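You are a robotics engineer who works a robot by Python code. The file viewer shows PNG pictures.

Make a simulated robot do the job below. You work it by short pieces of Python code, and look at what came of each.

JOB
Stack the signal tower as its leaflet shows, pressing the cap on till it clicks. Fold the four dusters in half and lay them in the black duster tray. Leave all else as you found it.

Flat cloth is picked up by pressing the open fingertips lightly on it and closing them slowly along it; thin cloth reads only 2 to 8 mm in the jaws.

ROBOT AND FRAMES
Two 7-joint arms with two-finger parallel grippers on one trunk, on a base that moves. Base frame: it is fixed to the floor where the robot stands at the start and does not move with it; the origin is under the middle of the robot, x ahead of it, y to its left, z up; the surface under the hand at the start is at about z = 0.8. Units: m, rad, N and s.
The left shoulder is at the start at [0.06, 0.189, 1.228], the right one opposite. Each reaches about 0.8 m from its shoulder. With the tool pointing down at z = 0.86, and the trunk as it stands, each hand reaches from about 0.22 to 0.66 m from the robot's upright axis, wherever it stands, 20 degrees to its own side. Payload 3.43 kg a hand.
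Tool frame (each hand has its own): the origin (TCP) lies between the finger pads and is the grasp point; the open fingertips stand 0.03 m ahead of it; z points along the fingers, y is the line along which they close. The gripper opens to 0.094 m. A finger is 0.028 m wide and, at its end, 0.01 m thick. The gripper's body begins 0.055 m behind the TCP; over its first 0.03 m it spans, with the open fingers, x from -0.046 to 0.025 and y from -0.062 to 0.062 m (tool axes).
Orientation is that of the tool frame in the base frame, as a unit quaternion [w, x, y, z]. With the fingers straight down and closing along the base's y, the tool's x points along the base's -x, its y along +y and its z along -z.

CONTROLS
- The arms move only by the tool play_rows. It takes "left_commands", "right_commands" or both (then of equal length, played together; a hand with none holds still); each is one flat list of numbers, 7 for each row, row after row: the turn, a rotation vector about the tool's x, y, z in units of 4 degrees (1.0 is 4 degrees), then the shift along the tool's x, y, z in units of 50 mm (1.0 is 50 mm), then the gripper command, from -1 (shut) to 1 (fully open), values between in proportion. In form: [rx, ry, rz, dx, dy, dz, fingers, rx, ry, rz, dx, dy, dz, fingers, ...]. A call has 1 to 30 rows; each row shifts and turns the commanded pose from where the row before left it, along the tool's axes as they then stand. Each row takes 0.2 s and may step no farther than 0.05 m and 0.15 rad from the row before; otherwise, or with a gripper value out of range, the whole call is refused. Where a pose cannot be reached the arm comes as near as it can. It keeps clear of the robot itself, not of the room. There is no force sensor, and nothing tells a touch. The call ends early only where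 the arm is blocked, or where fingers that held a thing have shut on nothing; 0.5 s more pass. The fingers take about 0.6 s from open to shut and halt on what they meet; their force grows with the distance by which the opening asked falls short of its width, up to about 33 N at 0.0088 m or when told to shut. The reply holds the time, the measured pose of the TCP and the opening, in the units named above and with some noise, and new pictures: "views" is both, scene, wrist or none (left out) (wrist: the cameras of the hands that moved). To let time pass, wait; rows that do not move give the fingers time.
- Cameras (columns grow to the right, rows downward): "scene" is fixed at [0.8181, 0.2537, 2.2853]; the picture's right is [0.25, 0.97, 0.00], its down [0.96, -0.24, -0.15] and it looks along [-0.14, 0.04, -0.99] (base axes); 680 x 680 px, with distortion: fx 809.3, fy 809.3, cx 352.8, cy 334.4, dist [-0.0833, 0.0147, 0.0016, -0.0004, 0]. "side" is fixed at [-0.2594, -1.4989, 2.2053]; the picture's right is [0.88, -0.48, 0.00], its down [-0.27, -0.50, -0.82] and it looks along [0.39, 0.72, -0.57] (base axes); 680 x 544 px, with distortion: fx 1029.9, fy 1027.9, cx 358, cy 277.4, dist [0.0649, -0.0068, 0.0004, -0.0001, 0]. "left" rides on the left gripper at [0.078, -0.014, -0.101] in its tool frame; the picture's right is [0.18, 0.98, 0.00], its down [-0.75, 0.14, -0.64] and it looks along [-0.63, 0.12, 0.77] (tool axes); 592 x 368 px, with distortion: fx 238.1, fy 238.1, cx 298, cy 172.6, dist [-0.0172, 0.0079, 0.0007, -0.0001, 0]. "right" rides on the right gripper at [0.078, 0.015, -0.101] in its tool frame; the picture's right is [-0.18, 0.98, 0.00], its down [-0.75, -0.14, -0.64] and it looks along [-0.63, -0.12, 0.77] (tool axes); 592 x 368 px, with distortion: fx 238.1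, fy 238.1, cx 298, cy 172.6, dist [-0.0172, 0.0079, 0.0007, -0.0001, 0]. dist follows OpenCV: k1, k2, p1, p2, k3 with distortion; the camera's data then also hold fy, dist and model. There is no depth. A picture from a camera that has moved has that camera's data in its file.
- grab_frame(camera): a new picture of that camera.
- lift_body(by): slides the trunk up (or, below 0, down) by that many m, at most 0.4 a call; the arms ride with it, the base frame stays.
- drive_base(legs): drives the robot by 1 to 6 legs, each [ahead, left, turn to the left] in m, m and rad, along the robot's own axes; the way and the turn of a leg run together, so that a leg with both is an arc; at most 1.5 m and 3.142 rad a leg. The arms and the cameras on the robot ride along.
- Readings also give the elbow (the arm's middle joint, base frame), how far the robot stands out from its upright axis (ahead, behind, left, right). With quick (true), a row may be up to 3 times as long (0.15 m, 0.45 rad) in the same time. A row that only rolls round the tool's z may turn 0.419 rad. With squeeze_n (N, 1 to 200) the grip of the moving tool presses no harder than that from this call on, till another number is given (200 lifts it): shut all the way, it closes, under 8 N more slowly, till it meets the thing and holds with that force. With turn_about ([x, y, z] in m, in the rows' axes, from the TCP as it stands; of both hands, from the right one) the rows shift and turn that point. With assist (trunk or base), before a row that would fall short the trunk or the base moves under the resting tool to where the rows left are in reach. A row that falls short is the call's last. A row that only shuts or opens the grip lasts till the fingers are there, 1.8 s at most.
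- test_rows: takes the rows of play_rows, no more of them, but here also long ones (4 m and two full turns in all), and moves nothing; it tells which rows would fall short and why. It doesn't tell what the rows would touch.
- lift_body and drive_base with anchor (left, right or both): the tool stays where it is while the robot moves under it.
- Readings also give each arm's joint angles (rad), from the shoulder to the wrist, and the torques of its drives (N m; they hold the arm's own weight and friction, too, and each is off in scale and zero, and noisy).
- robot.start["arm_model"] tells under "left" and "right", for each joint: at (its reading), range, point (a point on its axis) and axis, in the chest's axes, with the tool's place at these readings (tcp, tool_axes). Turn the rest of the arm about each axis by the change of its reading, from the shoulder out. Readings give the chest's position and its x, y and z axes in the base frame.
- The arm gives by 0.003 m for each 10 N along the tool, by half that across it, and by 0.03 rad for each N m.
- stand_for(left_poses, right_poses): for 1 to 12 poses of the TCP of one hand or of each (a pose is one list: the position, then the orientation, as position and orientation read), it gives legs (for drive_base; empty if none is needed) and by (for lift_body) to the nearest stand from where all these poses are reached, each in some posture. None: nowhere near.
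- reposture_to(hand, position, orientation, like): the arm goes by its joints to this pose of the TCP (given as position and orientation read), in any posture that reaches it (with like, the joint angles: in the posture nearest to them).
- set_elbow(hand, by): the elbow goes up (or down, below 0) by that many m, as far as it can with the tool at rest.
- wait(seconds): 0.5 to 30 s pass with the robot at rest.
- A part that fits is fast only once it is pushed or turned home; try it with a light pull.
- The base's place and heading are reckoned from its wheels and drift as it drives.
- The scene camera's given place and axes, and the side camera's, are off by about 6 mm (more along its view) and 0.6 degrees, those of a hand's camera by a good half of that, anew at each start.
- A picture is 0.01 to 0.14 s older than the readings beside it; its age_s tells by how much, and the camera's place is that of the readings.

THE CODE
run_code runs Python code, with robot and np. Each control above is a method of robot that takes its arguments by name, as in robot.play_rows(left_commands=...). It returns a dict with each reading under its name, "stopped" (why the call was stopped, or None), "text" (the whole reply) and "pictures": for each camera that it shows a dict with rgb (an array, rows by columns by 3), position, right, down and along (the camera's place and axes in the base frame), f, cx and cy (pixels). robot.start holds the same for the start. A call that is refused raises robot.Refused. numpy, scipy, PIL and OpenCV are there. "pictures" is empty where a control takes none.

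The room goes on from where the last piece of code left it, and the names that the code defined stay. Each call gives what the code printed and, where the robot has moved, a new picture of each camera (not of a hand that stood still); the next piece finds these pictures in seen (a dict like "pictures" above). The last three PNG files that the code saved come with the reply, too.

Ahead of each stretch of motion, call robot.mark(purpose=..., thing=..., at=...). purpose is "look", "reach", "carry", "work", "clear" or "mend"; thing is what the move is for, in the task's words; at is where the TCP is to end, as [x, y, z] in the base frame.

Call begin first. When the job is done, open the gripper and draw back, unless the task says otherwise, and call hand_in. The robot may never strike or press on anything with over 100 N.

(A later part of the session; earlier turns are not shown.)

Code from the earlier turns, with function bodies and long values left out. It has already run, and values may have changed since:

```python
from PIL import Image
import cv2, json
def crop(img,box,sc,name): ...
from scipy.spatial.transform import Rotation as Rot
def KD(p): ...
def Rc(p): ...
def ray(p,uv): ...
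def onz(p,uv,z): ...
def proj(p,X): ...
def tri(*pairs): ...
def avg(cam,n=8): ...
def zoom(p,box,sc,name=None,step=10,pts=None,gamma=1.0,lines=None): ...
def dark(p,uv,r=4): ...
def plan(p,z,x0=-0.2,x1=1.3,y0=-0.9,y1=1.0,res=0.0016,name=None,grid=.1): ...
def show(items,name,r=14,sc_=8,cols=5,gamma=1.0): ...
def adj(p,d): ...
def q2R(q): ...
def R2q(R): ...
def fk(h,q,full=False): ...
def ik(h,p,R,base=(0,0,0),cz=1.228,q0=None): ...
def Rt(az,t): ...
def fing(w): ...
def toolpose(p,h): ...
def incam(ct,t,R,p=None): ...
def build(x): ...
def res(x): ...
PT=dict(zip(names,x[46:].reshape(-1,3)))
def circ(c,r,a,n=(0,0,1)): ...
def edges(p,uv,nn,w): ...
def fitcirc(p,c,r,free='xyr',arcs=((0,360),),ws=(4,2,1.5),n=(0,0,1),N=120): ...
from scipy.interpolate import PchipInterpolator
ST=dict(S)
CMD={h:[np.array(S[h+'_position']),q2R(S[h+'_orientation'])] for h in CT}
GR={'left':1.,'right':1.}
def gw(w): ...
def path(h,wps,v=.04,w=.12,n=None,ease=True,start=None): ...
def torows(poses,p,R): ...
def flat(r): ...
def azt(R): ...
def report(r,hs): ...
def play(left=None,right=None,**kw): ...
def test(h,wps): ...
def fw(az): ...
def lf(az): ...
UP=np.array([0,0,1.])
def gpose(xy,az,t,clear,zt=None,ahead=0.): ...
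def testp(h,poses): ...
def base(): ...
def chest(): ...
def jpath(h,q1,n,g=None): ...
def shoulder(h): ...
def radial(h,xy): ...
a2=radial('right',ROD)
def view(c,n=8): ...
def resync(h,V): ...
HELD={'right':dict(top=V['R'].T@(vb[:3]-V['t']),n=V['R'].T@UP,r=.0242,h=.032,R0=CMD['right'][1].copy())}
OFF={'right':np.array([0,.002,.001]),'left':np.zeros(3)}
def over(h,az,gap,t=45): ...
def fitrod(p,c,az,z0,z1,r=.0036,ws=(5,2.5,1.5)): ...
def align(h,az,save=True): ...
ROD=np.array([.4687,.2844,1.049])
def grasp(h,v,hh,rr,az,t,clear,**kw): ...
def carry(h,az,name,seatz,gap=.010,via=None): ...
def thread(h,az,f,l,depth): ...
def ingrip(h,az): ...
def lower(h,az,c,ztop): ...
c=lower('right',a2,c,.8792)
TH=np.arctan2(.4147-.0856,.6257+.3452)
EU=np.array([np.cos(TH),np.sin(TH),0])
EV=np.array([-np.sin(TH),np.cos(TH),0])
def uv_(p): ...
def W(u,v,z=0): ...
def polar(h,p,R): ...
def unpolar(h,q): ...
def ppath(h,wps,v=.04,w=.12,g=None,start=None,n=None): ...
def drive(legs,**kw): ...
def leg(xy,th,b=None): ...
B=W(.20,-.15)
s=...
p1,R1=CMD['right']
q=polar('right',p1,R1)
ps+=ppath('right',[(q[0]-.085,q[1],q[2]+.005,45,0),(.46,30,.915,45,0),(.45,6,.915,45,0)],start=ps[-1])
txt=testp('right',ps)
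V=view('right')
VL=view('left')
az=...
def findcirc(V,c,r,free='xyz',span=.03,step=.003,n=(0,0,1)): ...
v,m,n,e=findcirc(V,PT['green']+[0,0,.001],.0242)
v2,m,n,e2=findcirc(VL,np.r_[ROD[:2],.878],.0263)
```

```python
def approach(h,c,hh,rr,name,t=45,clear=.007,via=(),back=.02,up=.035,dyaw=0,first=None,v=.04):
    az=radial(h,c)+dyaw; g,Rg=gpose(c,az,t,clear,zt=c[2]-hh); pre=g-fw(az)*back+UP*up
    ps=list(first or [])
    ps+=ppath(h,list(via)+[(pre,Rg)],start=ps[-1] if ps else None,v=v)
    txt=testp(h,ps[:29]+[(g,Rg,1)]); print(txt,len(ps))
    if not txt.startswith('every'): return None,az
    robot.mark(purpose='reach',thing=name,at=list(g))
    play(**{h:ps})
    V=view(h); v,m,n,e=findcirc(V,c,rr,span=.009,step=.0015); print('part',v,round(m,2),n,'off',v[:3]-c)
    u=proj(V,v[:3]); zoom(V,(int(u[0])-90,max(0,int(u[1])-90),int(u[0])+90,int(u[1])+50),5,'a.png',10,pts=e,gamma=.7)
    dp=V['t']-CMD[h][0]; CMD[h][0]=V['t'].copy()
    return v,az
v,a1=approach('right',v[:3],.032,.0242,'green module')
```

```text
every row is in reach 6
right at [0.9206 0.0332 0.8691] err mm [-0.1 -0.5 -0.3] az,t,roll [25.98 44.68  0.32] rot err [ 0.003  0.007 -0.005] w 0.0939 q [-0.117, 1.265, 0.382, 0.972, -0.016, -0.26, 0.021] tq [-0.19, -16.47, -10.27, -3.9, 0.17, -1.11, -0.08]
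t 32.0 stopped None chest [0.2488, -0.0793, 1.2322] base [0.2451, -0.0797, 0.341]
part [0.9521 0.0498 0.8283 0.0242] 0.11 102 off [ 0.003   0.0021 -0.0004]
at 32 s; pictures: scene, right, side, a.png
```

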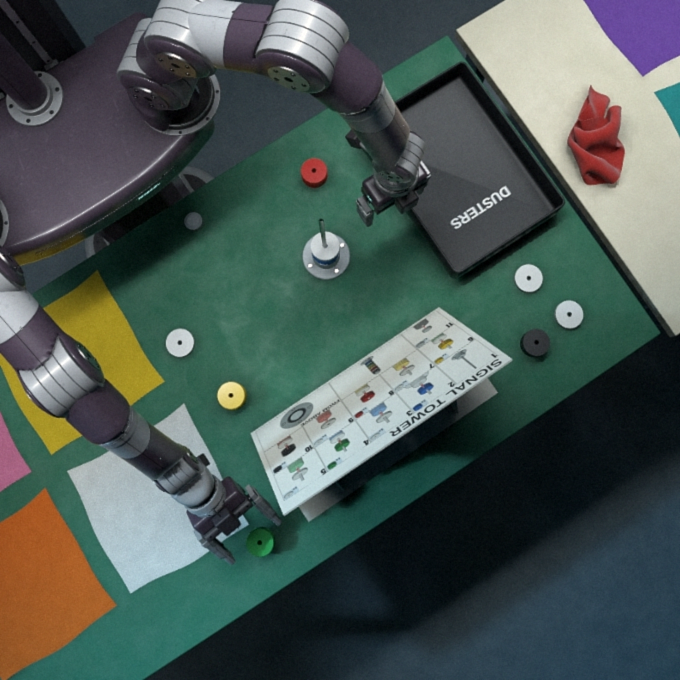

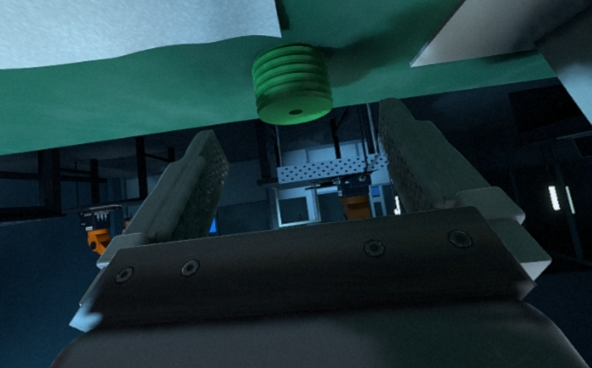

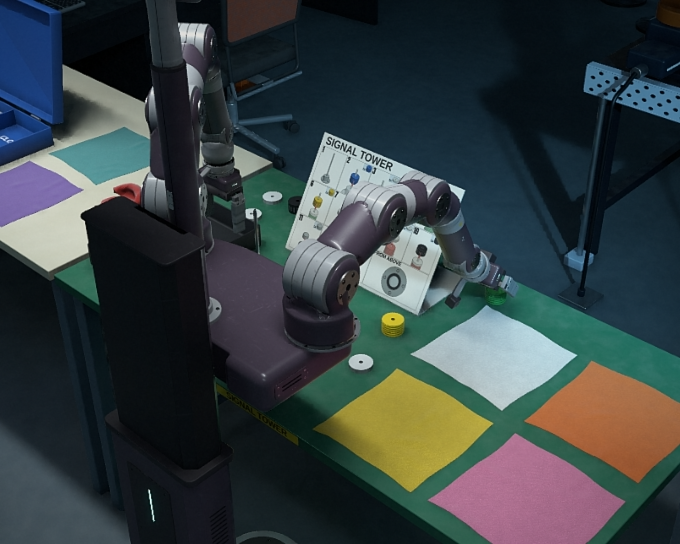

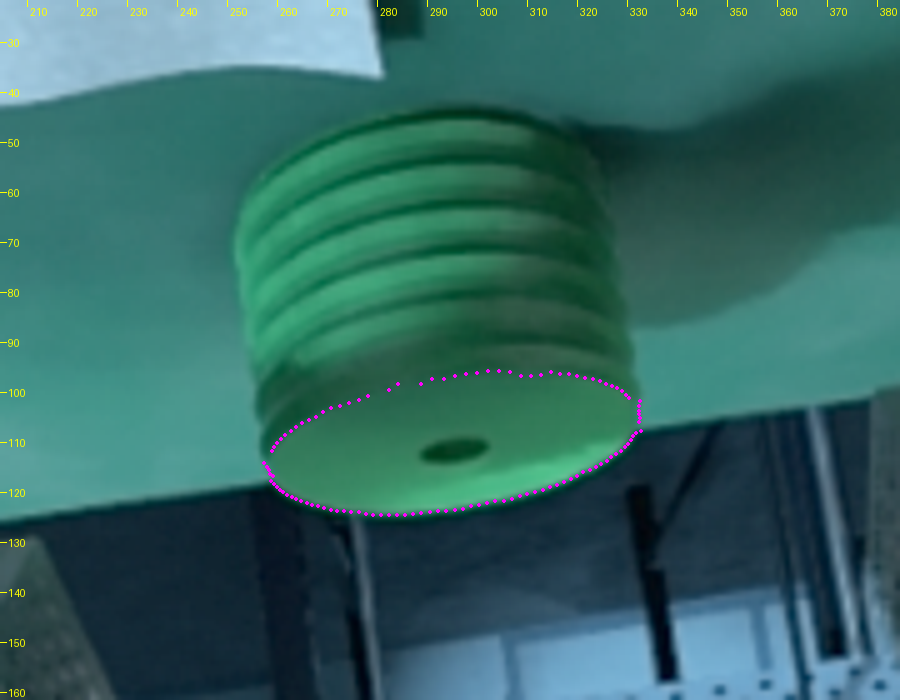

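```python
grasp('right',v,.032,.0242,a1,45,.007)
OFF['right']=np.array([0.,.0053,.001])
def pcarry(h,name,seatz,via,gap=.010,dyaw=0):
    az=radial(h,ROD+OFF[h])+dyaw; t=HELD[h]['t']; top,Rr=over(h,az,gap,t)
    q0=polar(h,*CMD[h]); q1=polar(h,top,Rr)
    ps=ppath(h,via(q0,q1)+[(top,Rr)],v=.042)
    print([(tuple(uv_(p[0])),round(p[0][2],3)) for p in ps])
    txt=testp(h,ps); print(txt)
    if not txt.startswith('every'): return None,az
    robot.mark(purpose='carry',thing=name,at=list(top-UP*(gap+ROD[2]-seatz)))
    play(**{h:ps}); return align(h,az),az
np.set_printoptions(legacy='1.25')
if .045<ST['right_gripper_width']<.053:
    A,a2=pcarry('right','green module',.878,lambda q0,q1:[q0+[-.012,0,.04,0,0],(.45,q0[1]+2,.99,45,0),(.44,q0[1]+25,q1[2]-.005,45,0)])
```

```text
right at [0.942  0.0442 0.8338] err mm [ 0.4 -0.5 -0.2] az,t,roll [26.45 44.66  0.52] rot err [0.005 0.009 0.003] w 0.048 q [-0.115, 1.503, 0.265, 0.735, -0.08, -0.143, 0.082] tq [0.12, -17.2, -11.22, -4.3, 0.13, -1.06, -0.08]
t 34.1 stopped None chest [0.2489, -0.0792, 1.2321] base [0.2451, -0.0797, 0.341]
[0.9544 0.0509 0.8283 0.0242] 0.15 85 in tool [-0.0063 -0.0004  0.0138]
[((0.901, -0.261), 0.856), ((0.884, -0.263), 0.888), ((0.851, -0.266), 0.912), ((0.808, -0.269), 0.933), ((0.764, -0.271), 0.952), ((0.73, -0.272), 0.971), ((0.714, -0.27), 0.991), ((0.708, -0.254), 1.013), ((0.698, -0.224), 1.039), ((0.683, -0.186), 1.062), ((0.664, -0.147), 1.081), ((0.645, -0.113), 1.09), ((0.627, -0.083), 1.092), ((0.611, -0.052), 1.093), ((0.596, -0.018), 1.094), ((0.579, 0.018), 1.095), ((0.561, 0.055), 1.096), ((0.54, 0.094), 1.096), ((0.53, 0.112), 1.096)]
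every row is in reach
right at [0.4674 0.2734 1.099 ] err mm [ 1.8 -2.4  3.2] az,t,roll [79.12 45.43  0.51] rot err [0.009 0.007 0.   ] w 0.0479 q [-1.031, 0.351, 0.545, 1.681, -0.072, -0.229, 0.068] tq [0.58, -11.7, -10.79, -4.21, 0.06, -1.11, -0.07]
t 38.5 stopped None chest [0.2472, -0.079, 1.2318] base [0.2451, -0.0797, 0.341]
hand: top moved in grip [-0.1 -1.5  0.2] 0.16 110 lean deg [ 0.02 -0.82]
scene: top [0.4666 0.285  1.093  0.0252] 0.4 48 hole [0.468  0.2831 1.093 ]
scene says move: fwd 0.9 left -0.5 mm gap 13.5
hand says move: left 1.5 mm rod r 0.004 0.16
at 38 s; pictures: scene, right, side, a.png
```

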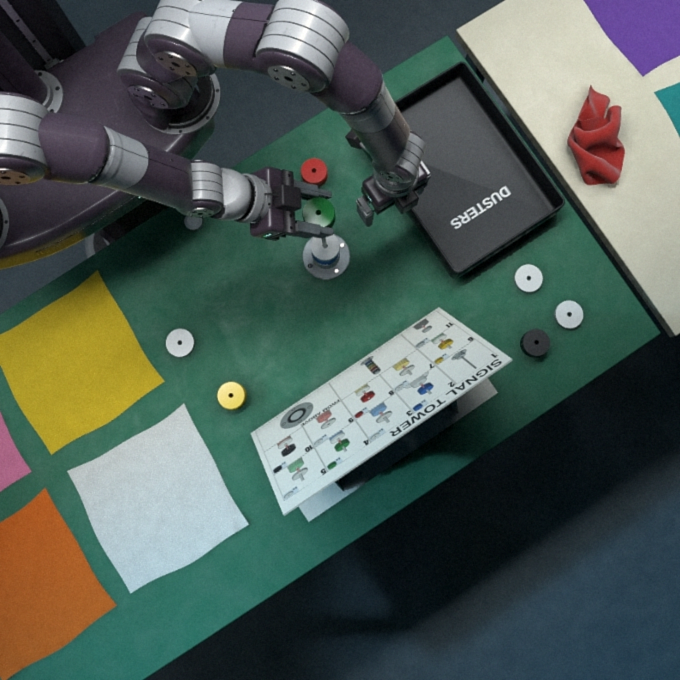

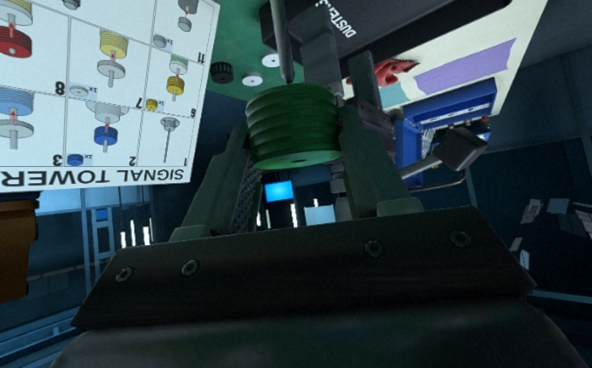

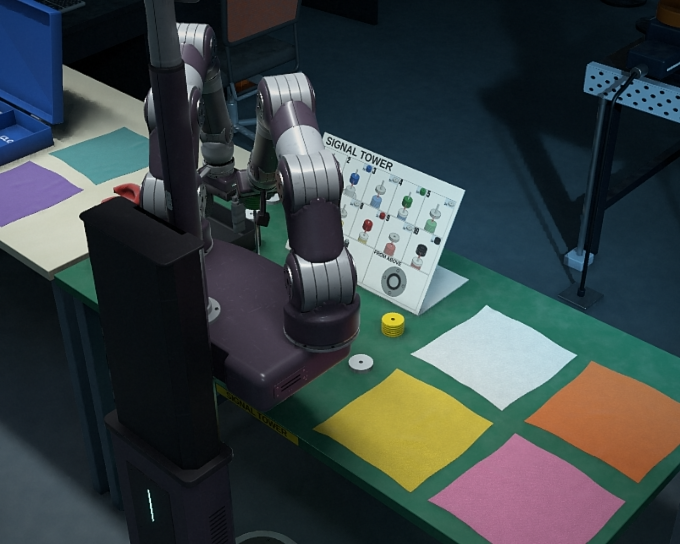

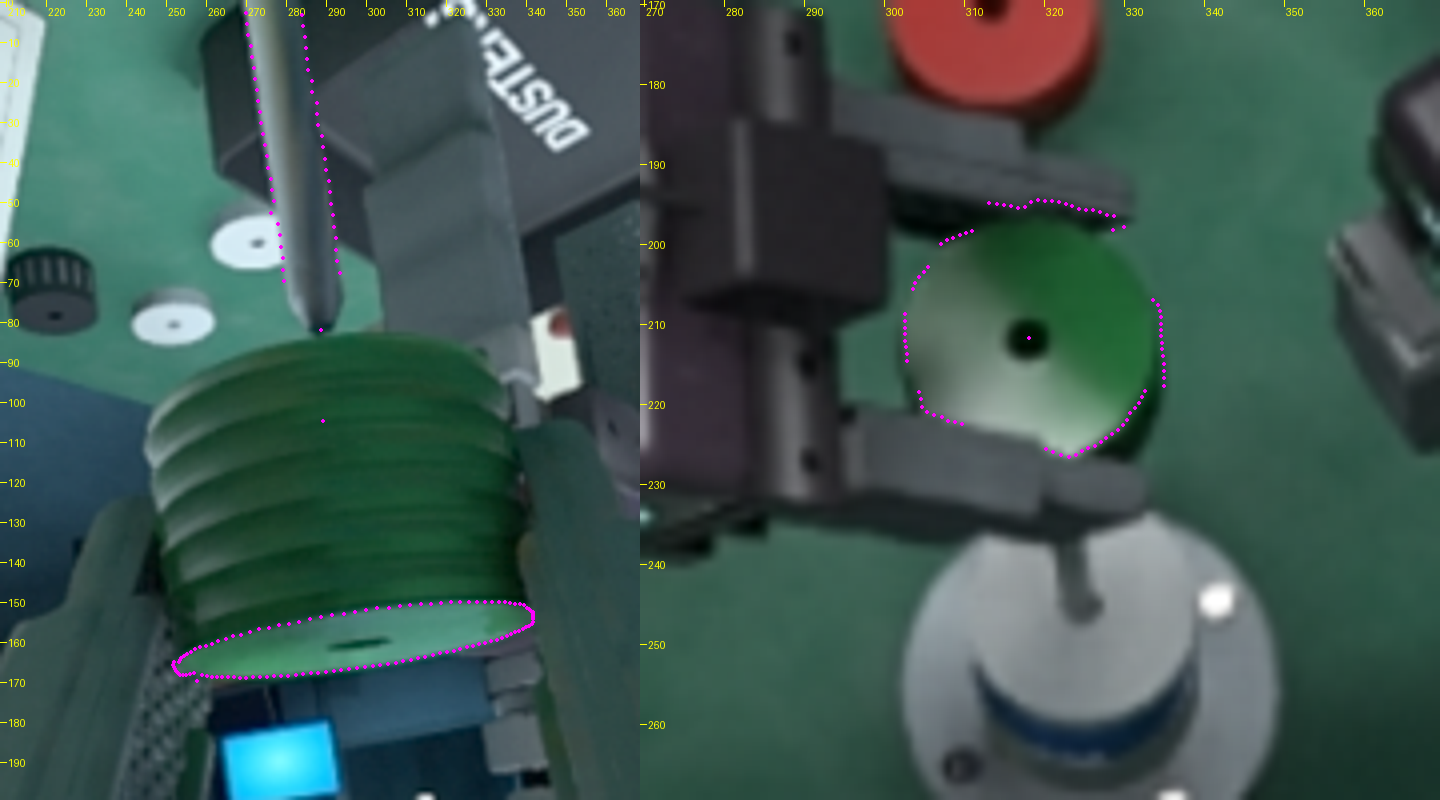

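```python
def fixroll(h,roll,V):
    az,t,_=azt(CMD[h][1]); R=CMD[h][1]
    CMD[h]=[V['t'].copy(),Rot.from_rotvec(fw(az)*np.radians(roll)).as_matrix()@R]; return R
def thread(h,az,f,l,depth,R=None):
    p0,R0_=CMD[h]; d=fw(az)*f+lf(az)*l
    zs=[.002,.006,.011,.016,.022]+list(np.arange(.030,depth-.003,.010))
    zs=[z for z in zs if z<depth-.002]+[depth]
    play(**{h:[(p0+d-UP*z,R0_ if R is None else R,GR[h]) for z in zs]})
    return ingrip(h,az)
Rl=fixroll('right',.37,A['V'])
HELD['right']['top']=A['V']['R'].T@(A['c']-A['V']['t'])
c=thread('right',a2,.0012,.0013,.054,Rl)
```

```text
right at [0.4663 0.2754 1.0455] err mm [ 0.5 -0.4  0.5] az,t,roll [79.15 45.46  0.15] rot err [0.008 0.001 0.   ] w 0.0479 q [-1.038, 0.469, 0.602, 1.621, -0.012, -0.347, 0.01] tq [-0.4, -12.44, -10.45, -3.41, -0.03, -0.87, -0.06]
t 40.6 stopped None chest [0.2472, -0.0787, 1.2318] base [0.2451, -0.0797, 0.341]
top [0.4688 0.2903 1.04  ] moved in grip [ 0.2  1.3 -0.2] 0.16 92
at 41 s; pictures: scene, right, side, a.png
```

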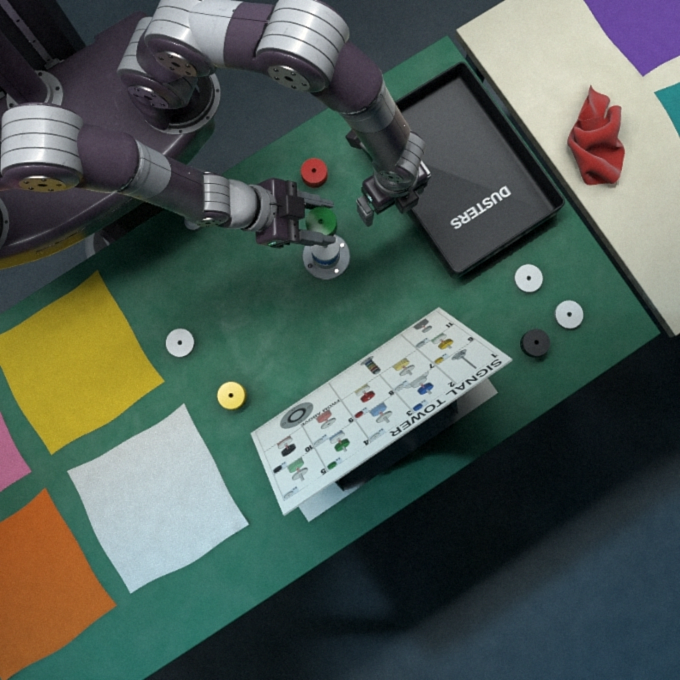

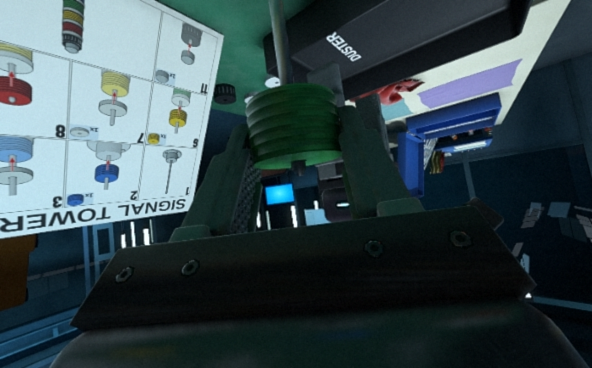

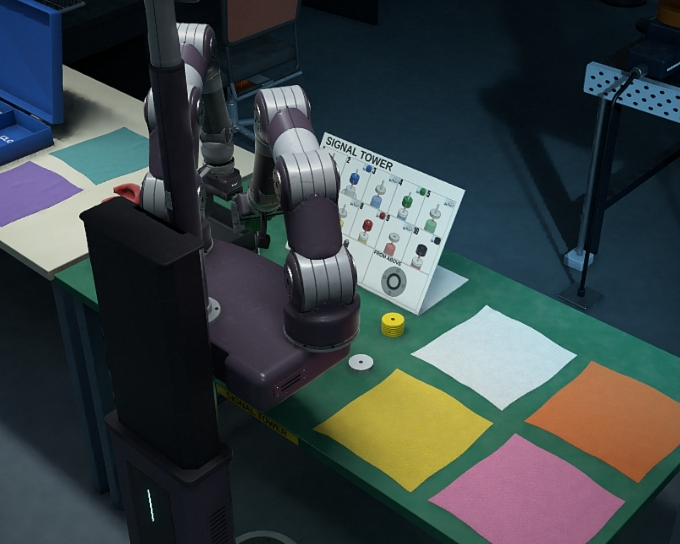

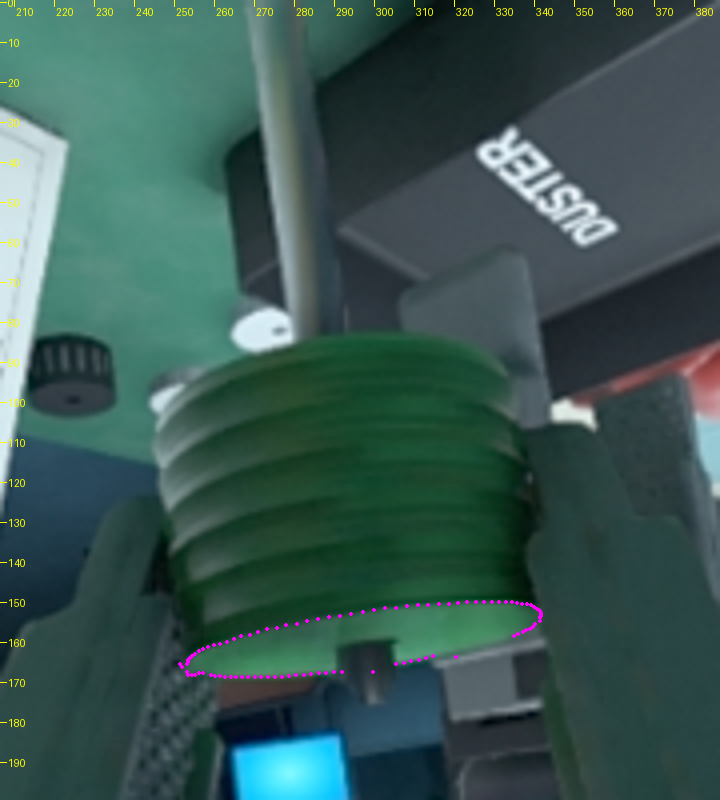

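```python
c=lower('right',a2,c,.9112)
p1,R1=CMD['right']; q=polar('right',p1,R1); print(q)
v,a1=approach('right',PT['w2']+[.001,.005,.001],.011,.0263,'white disc',clear=.0025,first=[(p1,R1,1.)],via=[q+[-.08,0,0,0,0]])
```

```text
right at [0.4661 0.2757 0.9165] err mm [ 0.3 -0.1  0.3] az,t,roll [79.19 45.37  0.03] rot err [ 0.006 -0.001  0.001] w 0.0479 q [-1.04, 0.857, 0.627, 1.428, -0.007, -0.564, 0.003] tq [-0.19, -14.06, -9.43, -2.77, -0.01, -0.99, -0.03]
t 42.1 stopped None chest [0.2477, -0.0781, 1.2339] base [0.2451, -0.0797, 0.341]
top [0.4686 0.2911 0.9112] moved in grip [ 0.2  1.9 -0.3] 0.14 99
[ 0.524  78.998   0.9162 45.      0.122 ]
right hand would fall short: row 5, 6, 7, 8 (row 5: the arm would meet the robot's body; short by 0.004 m and 0.0 rad; another posture of the arm reaches the last pose; with assist the robot looks for a place from which the rows are in reach) 11
at 42 s; pictures: scene, right, side, a.png
```

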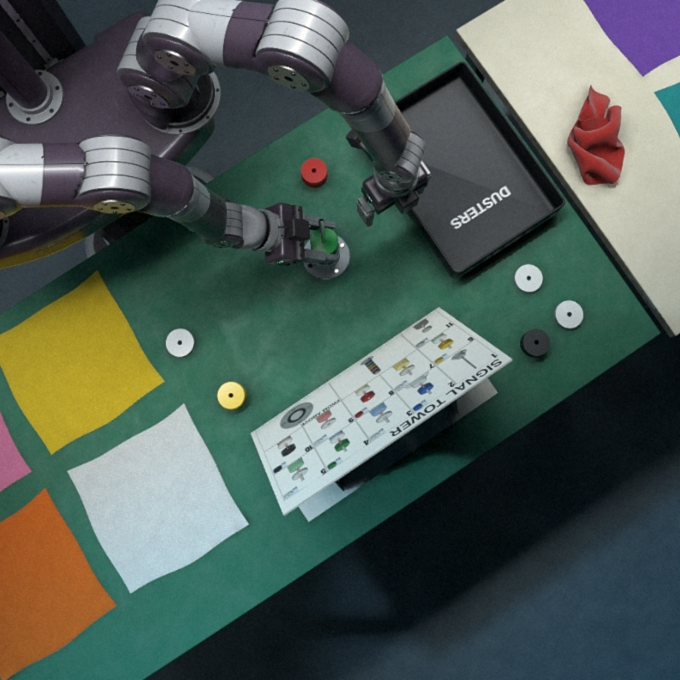

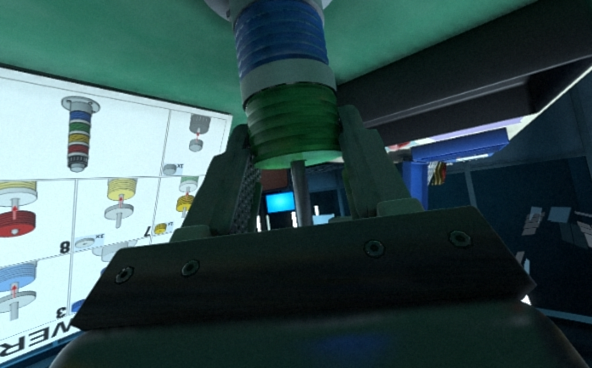

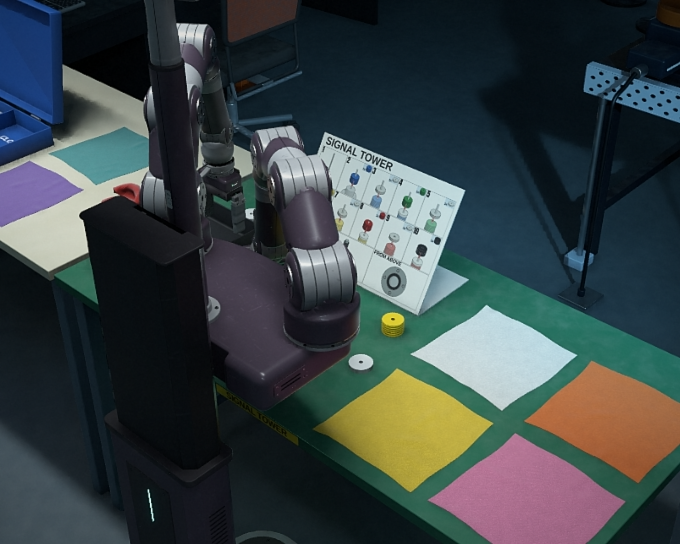

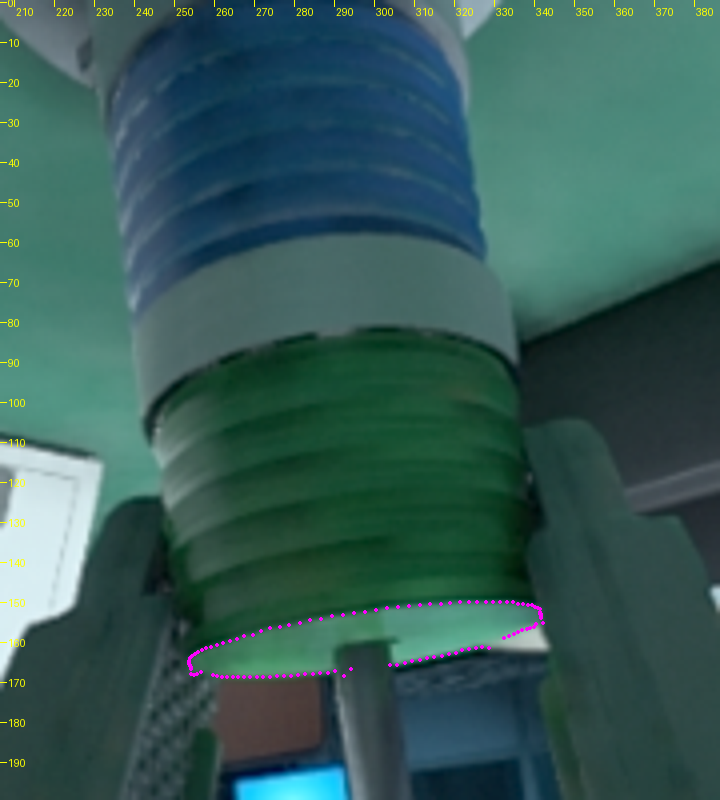

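```python
def approach2(h,c,hh,rr,name,az,t=45,clear=.007,via=(),back=.02,up=.035,first=None,v=.04,go=True):
    g,Rg=gpose(c,az,t,clear,zt=c[2]-hh); pre=g-fw(az)*back+UP*up
    ps=list(first or [])
    ps+=path(h,list(via)+[(pre,Rg)],start=ps[-1] if ps else None,v=v)
    txt=testp(h,ps[:29]+[(g,Rg,1)]); print(txt,len(ps))
    if not txt.startswith('every') or not go: return None,az
    robot.mark(purpose='reach',thing=name,at=list(g))
    play(**{h:ps})
    V=view(h); v,m,n,e=findcirc(V,c,rr,span=.009,step=.0015); print('part',v,round(m,2),n,'off',v[:3]-c)
    u=proj(V,v[:3]); zoom(V,(int(u[0])-90,max(0,int(u[1])-90),int(u[0])+90,int(u[1])+50),5,'a.png',10,pts=e,gamma=.7)
    CMD[h][0]=V['t'].copy()
    return v,az
v,a1=approach2('right',PT['w2']+[.001,.005,.001],.011,.0263,'white disc',a2,clear=.0025,first=[(p1,R1,1.)],via=[(p1-fw(a2)*.06,R1)])
```

```text
every row is in reach 11
right at [ 0.5576 -0.0467  0.8638] err mm [ 0.9 -0.8 -0.4] az,t,roll [79.12 45.19  0.04] rot err [0.003 0.    0.   ] w 0.0939 q [0.047, 0.799, 1.052, 1.738, -0.81, -1.058, -0.459] tq [-0.52, -9.23, -4.62, 1.21, -0.23, -0.85, -0.04]
t 45.2 stopped None chest [0.2479, -0.0798, 1.2339] base [0.2451, -0.0797, 0.341]
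part [ 0.5617 -0.0115  0.8083  0.0263] 0.11 120 off [-0.001   0.0033  0.0013]
at 45 s; pictures: scene, right, side, a.png
```

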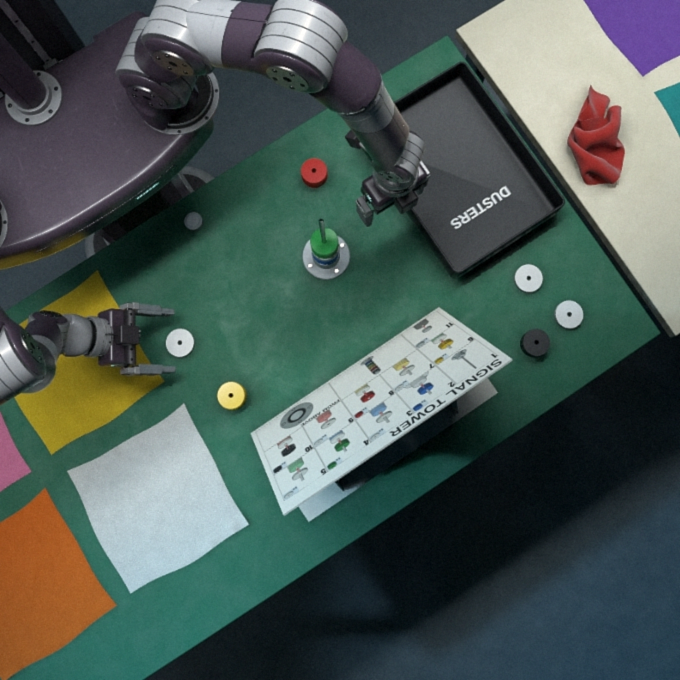

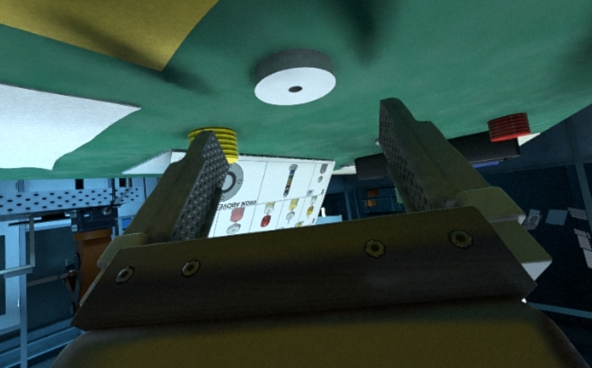

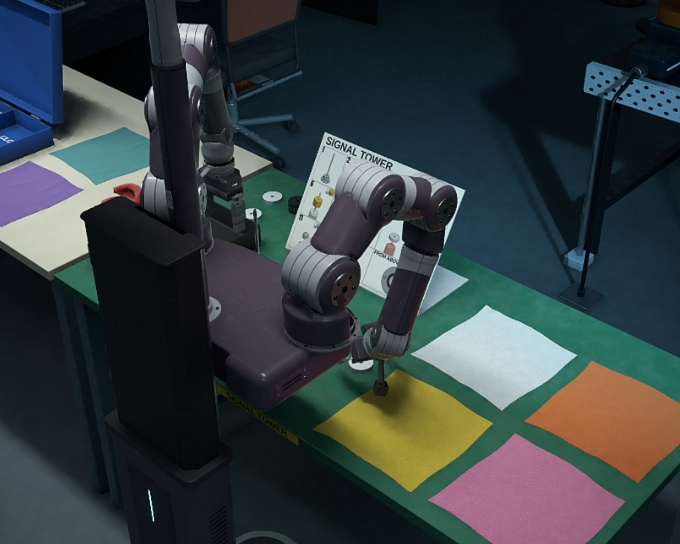

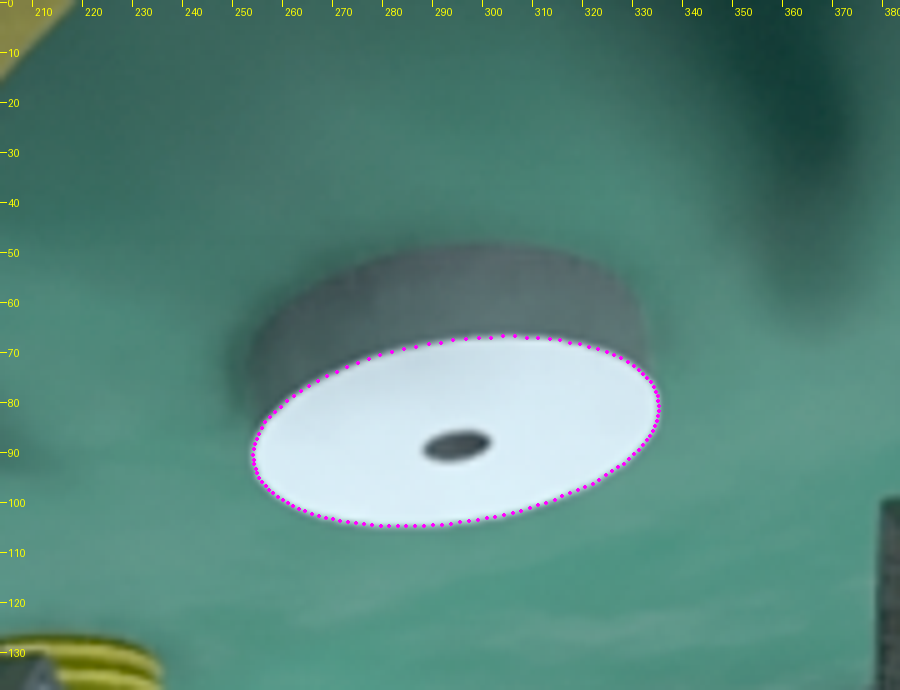

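```python
grasp('right',v,.011,.0263,a1,45,.0025)
OFF['right']=np.array([0.,.0055,.001])
if .047<ST['right_gripper_width']<.054:
    A=carry('right',a2,'white disc',.910)
```

```text
right at [ 0.5595 -0.0229  0.8312] err mm [0.  0.  0.7] az,t,roll [78.98 45.23 -0.07] rot err [ 0.004 -0.002 -0.002] w 0.0503 q [-0.077, 0.925, 1.038, 1.602, -0.724, -1.077, -0.396] tq [0.46, -9.26, -4.52, 0.72, 0.09, -0.59, -0.06]
t 47.3 stopped None chest [0.2477, -0.0796, 1.2339] base [0.2451, -0.0797, 0.341]
[ 0.5607 -0.0123  0.8085  0.0263] 0.2 111 in tool [ 0.0089 -0.0002  0.0228]
every row is in reach
right at [0.4676 0.2798 1.0934] err mm [ 0.9 -0.5  1.4] az,t,roll [79.23 45.08  0.08] rot err [0.002 0.001 0.002] w 0.0503 q [-1.038, 0.424, 0.469, 1.698, -0.016, -0.241, 0.01] tq [0.25, -11.74, -10.53, -4.34, 0.22, -1.07, -0.16]
t 51.0 stopped None chest [0.2471, -0.0788, 1.2338] base [0.2451, -0.0797, 0.341]
hand: top moved in grip [ 0.3  0.6 -0.2] 0.18 97 lean deg [0.   0.05]
scene: top [0.4678 0.2817 1.0695 0.0292] 0.3 58 hole [0.467  0.2831 1.0695]
scene says move: fwd 1.6 left -1.4 mm gap 11.0
hand says move: left -0.2 mm rod r 0.0041 0.27
at 51 s; pictures: scene, right, side, a.png
```

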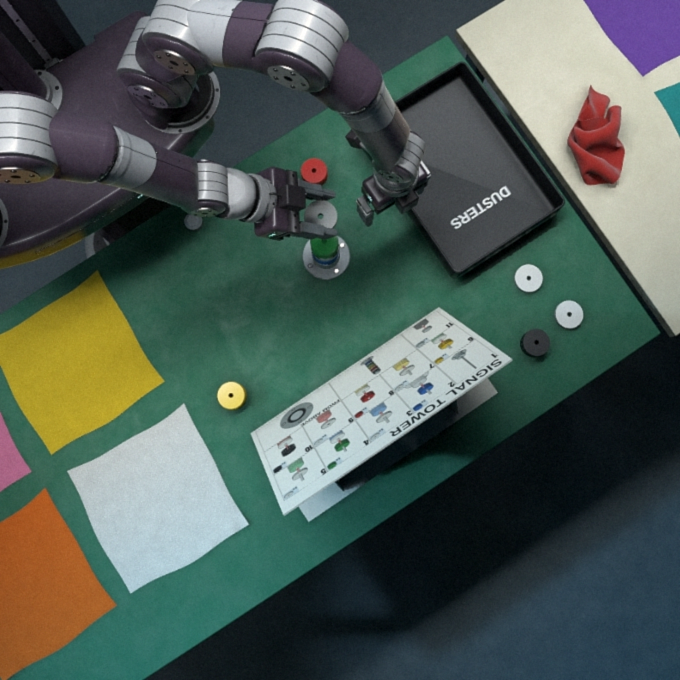

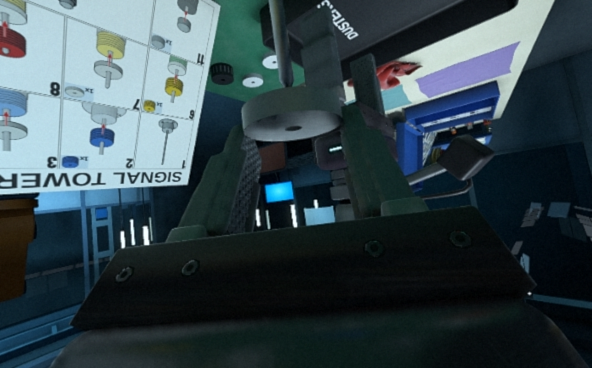

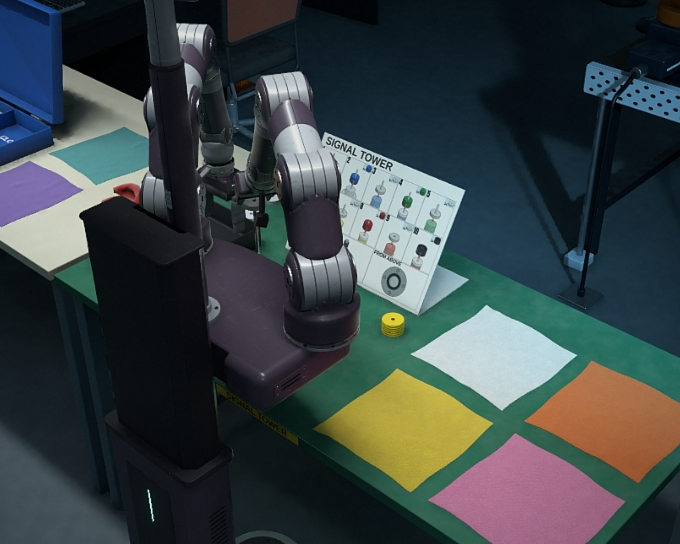

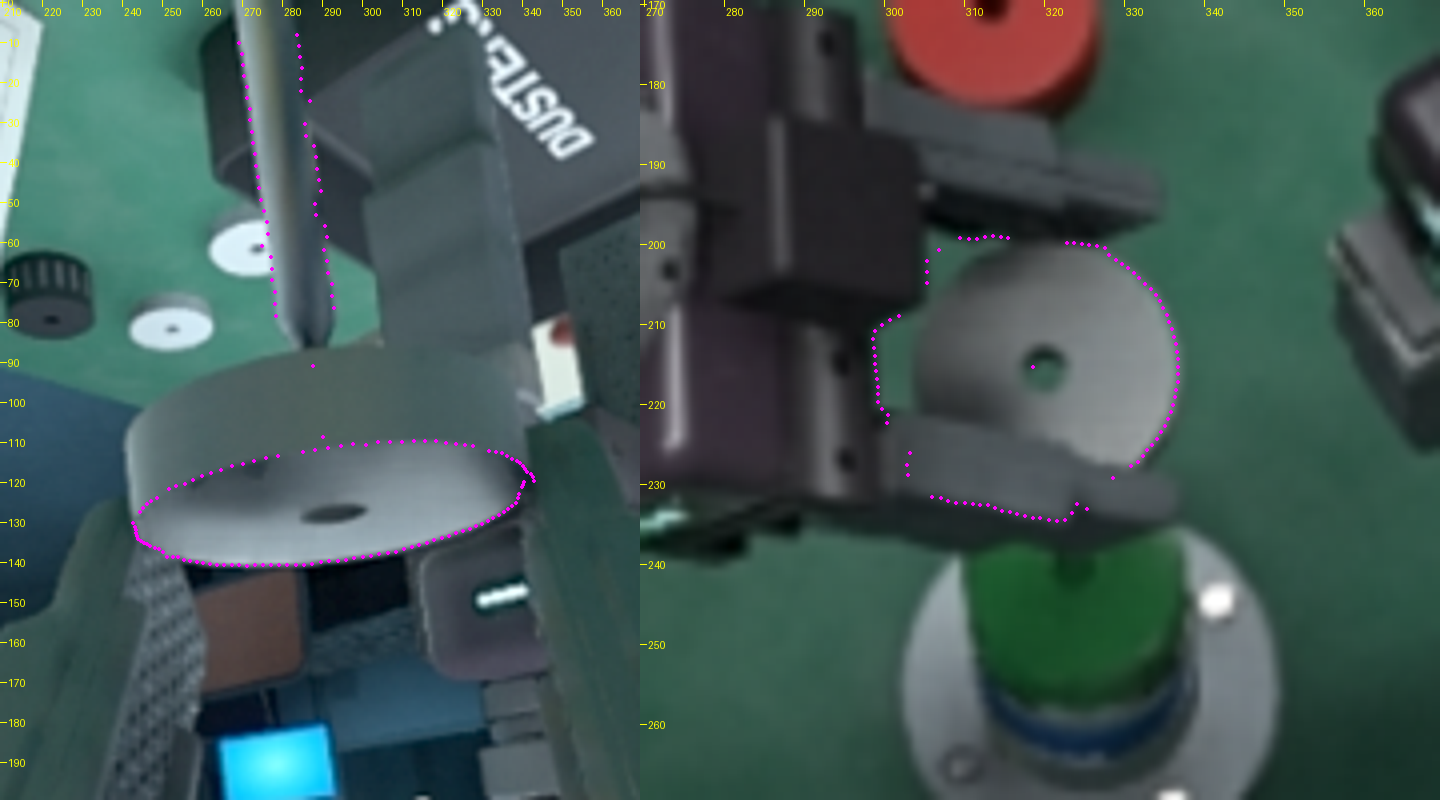

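```python
def align(h,az,save=True,hole=True):
    H=HELD[h]; V=view(h); s1=view('scene',12)
    c=V['t']+V['R']@H['top']; n=V['R']@H['n']
    vh,m,k,e=fitcirc(V,c,H['r'],free='xyz',ws=(2.5,1.5),n=n)
    print('hand: top',vh[:3],'moved in grip',np.round((vh[:3]-c)*1e3,1),round(m,2),k,'lean deg',np.round(np.degrees(n[:2]),2))
    c=vh[:3]; b=c-n*H['h']
    zt=c[2]-OFF[h][2]
    vs,m,k,es=findcirc(s1,np.r_[c[:2]-OFF[h][:2],zt],.0044,free='xy',span=.006,step=.0006) if False else (None,)*4
    best=None
    for dx in(-.003,0,.003):
        for dy in(-.003,0,.003):
            o=fitcirc(s1,np.r_[c[:2]-OFF[h][:2]+[dx,dy],zt],H['r'],free='xy',ws=(2,1.2,1.0))
            if best is None or o[2]>best[2]: best=o
    vs,m,k,es=best; print('scene: rim',vs,round(m,2),k); ho=vs[:3]; eh=es[:0]
    if hole:
        vo,m,k,eh=fitcirc(s1,vs[:3],.0044,free='xy',ws=(1.2,1.0),N=40); print('scene: hole',vo,round(m,2),k); ho=(vo[:3]+vs[:3])/2
    d=np.r_[ROD[:2]-(ho[:2]+b[:2]-c[:2]),0]
    print('scene says move: fwd %.1f left %.1f mm'%(d@fw(az)*1e3,d@lf(az)*1e3),'gap %.1f'%((zt-H['h']-ROD[2])*1e3))
    rz=ROD[2]+OFF[h][2]
    vr,m,er=fitrod(V,b+d,az,rz-.05,rz-.008,r=.0037,ws=(4,1.5,1.0))
    print('hand says move: left %.1f mm'%((d@lf(az)+vr[0])*1e3),'rod r',round(vr[1],4),round(m,2))
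    if save:
        u=proj(V,b); box=(int(u[0])-80,0,int(u[0])+80,200)
        A=zoom(V,box,4,None,10,pts=np.vstack([e,er,proj(V,[b,np.r_[(b+d+lf(az)*vr[0])[:2],rz]])]),gamma=.7); B=zoom(s1,(270,170,370,270),8,None,10,pts=np.vstack([es,eh]),gamma=.8)
        o=Image.new('RGB',(1440,800));o.paste(A,(0,0));o.paste(B,(640,0));o.save('a.png')
    return dict(V=V,d=d,dl=vr[0],b=b,c=c,n=n)
A=align('right',a2)
```

```text
hand: top [0.4694 0.2911 1.0705] moved in grip [ 0.4  0.6 -0.2] 0.2 97 lean deg [0.   0.05]
scene: rim [0.468  0.2851 1.0695 0.0263] 0.14 74
scene: hole [0.4679 0.2853 1.0695 0.0044] 0.1 40
scene says move: fwd -0.6 left -0.9 mm gap 11.0
hand says move: left 0.1 mm rod r 0.0041 0.18
at 51 s; pictures: a.png
```

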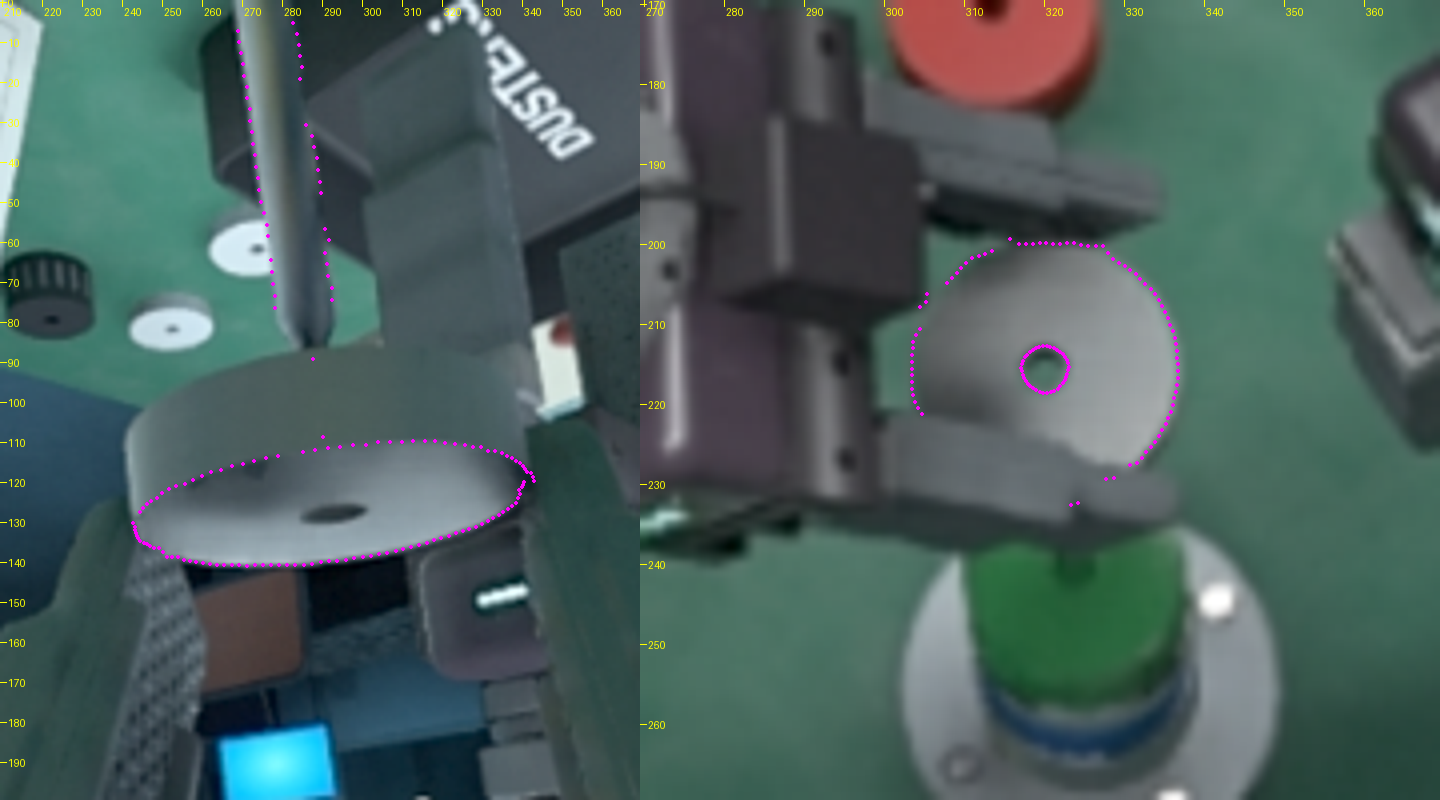

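```python
ROD[:2]=[.4679,.2847]; OFF['right']=np.array([.001,.0056,.001])
def thread_lower(h,az,A,f,l,ztop):
    H=HELD[h]; H['top']=A['V']['R'].T@(A['c']-A['V']['t'])
    gap=A['b'][2]-OFF[h][2]-ROD[2]; depth=min(gap+H['h']+.008,A['c'][2]-ztop-.004)
    c=thread(h,az,f,l,depth)
    if abs(c[2]-(A['c'][2]-depth))<.0015: return lower(h,az,c,ztop),True
    print('NOT FREE'); return c,False
c,ok=thread_lower('right',a2,A,-.0005,0.,.9222)
```

```text
right at [0.4674 0.279  1.0636] err mm [ 0.8 -0.8  1.6] az,t,roll [79.06 45.2  -0.1 ] rot err [ 0.003 -0.002 -0.001] w 0.0503 q [-1.038, 0.482, 0.504, 1.677, -0.012, -0.312, 0.005] tq [0.44, -12.68, -10.6, -3.64, 0.02, -1.18, -0.02]
t 52.7 stopped None chest [0.2471, -0.0786, 1.2338] base [0.2451, -0.0797, 0.341]
top [0.4692 0.2902 1.0407] moved in grip [ 0.   0.1 -0. ] 0.21 98
right at [0.4674 0.2792 0.9445] err mm [ 0.8 -0.6  1. ] az,t,roll [79.21 45.21 -0.17] rot err [ 0.003 -0.004  0.002] w 0.0503 q [-1.038, 0.791, 0.592, 1.491, -0.005, -0.522, -0.002] tq [0.78, -12.98, -9.27, -2.5, 0.07, -0.88, 0.01]
t 54.2 stopped None chest [0.2471, -0.0785, 1.2338] base [0.2451, -0.0797, 0.341]
top [0.4693 0.2908 0.9216] moved in grip [ 0.1  0.3 -0. ] 0.21 95
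at 54 s; pictures: scene, right, side, a.png
```

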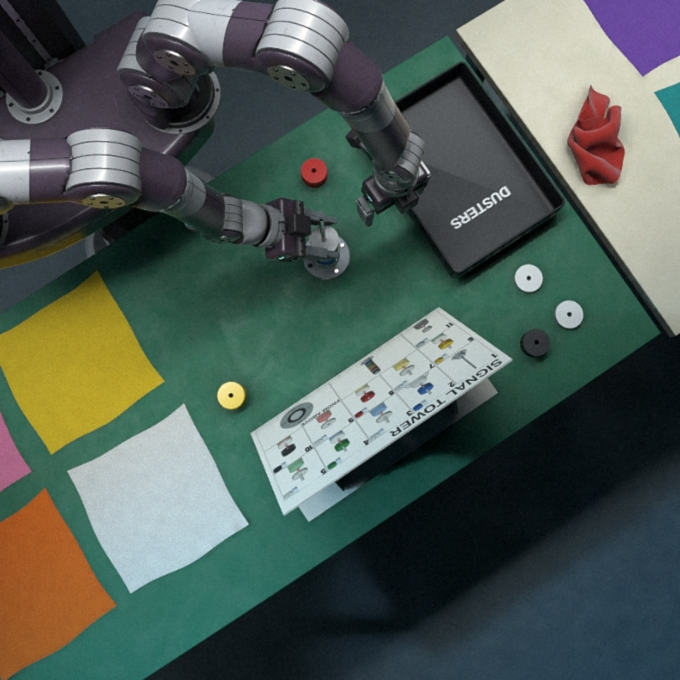

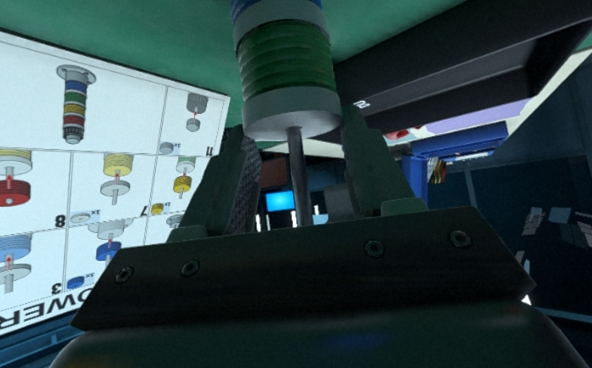

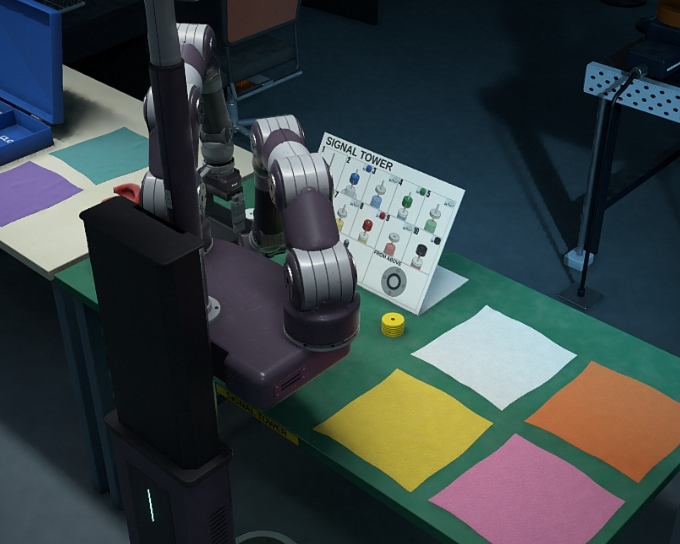

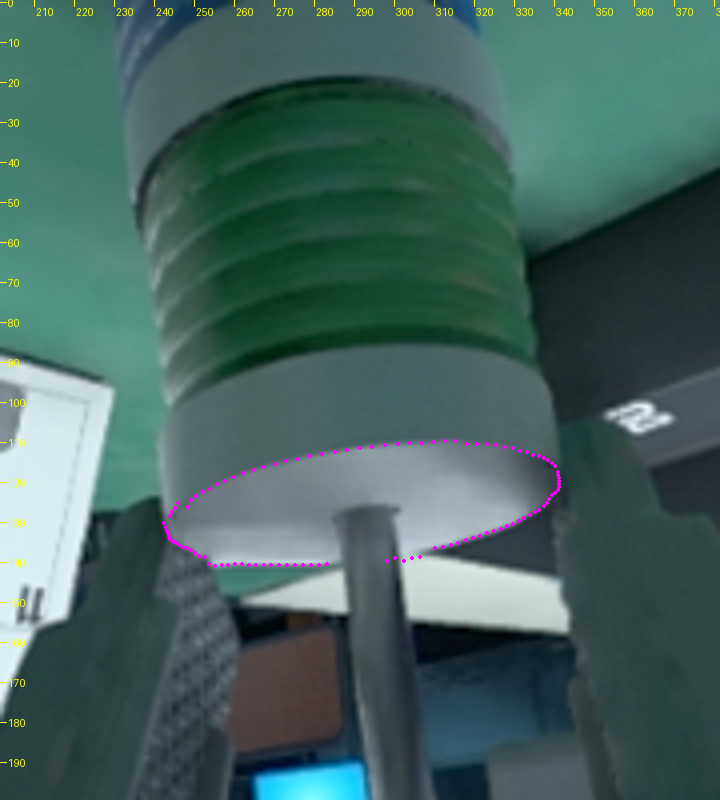

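```python
p1,R1=CMD['right']; q=polar('right',p1,R1); print(q)
v,a1=approach('right',PT['yellow']+[.001,.007,.002],.032,.0242,'yellow module',first=[(p1,R1,1.)],via=[q+[-.07,0,0,0,0],(.42,q[1]-18,.915,45,3)],dyaw=5)
```

```text
[ 0.5286 78.9362  0.9435 45.      0.1838]
every row is in reach 11
right at [0.6628 0.0363 0.8707] err mm [ 0.5 -0.4  0.8] az,t,roll [48.49 45.17  0.32] rot err [0.006 0.002 0.004] w 0.0938 q [-0.353, 0.853, 0.824, 1.644, -0.14, -0.969, -0.028] tq [-0.42, -11.91, -6.79, -0.24, 0.13, -0.95, -0.04]
t 57.1 stopped None chest [0.2481, -0.0792, 1.2351] base [0.2451, -0.0797, 0.341]
part [0.6842 0.0595 0.8287 0.0242] 0.2 109 off [ 0.0009 -0.0009 -0.0005]
at 57 s; pictures: scene, right, side, a.png
```

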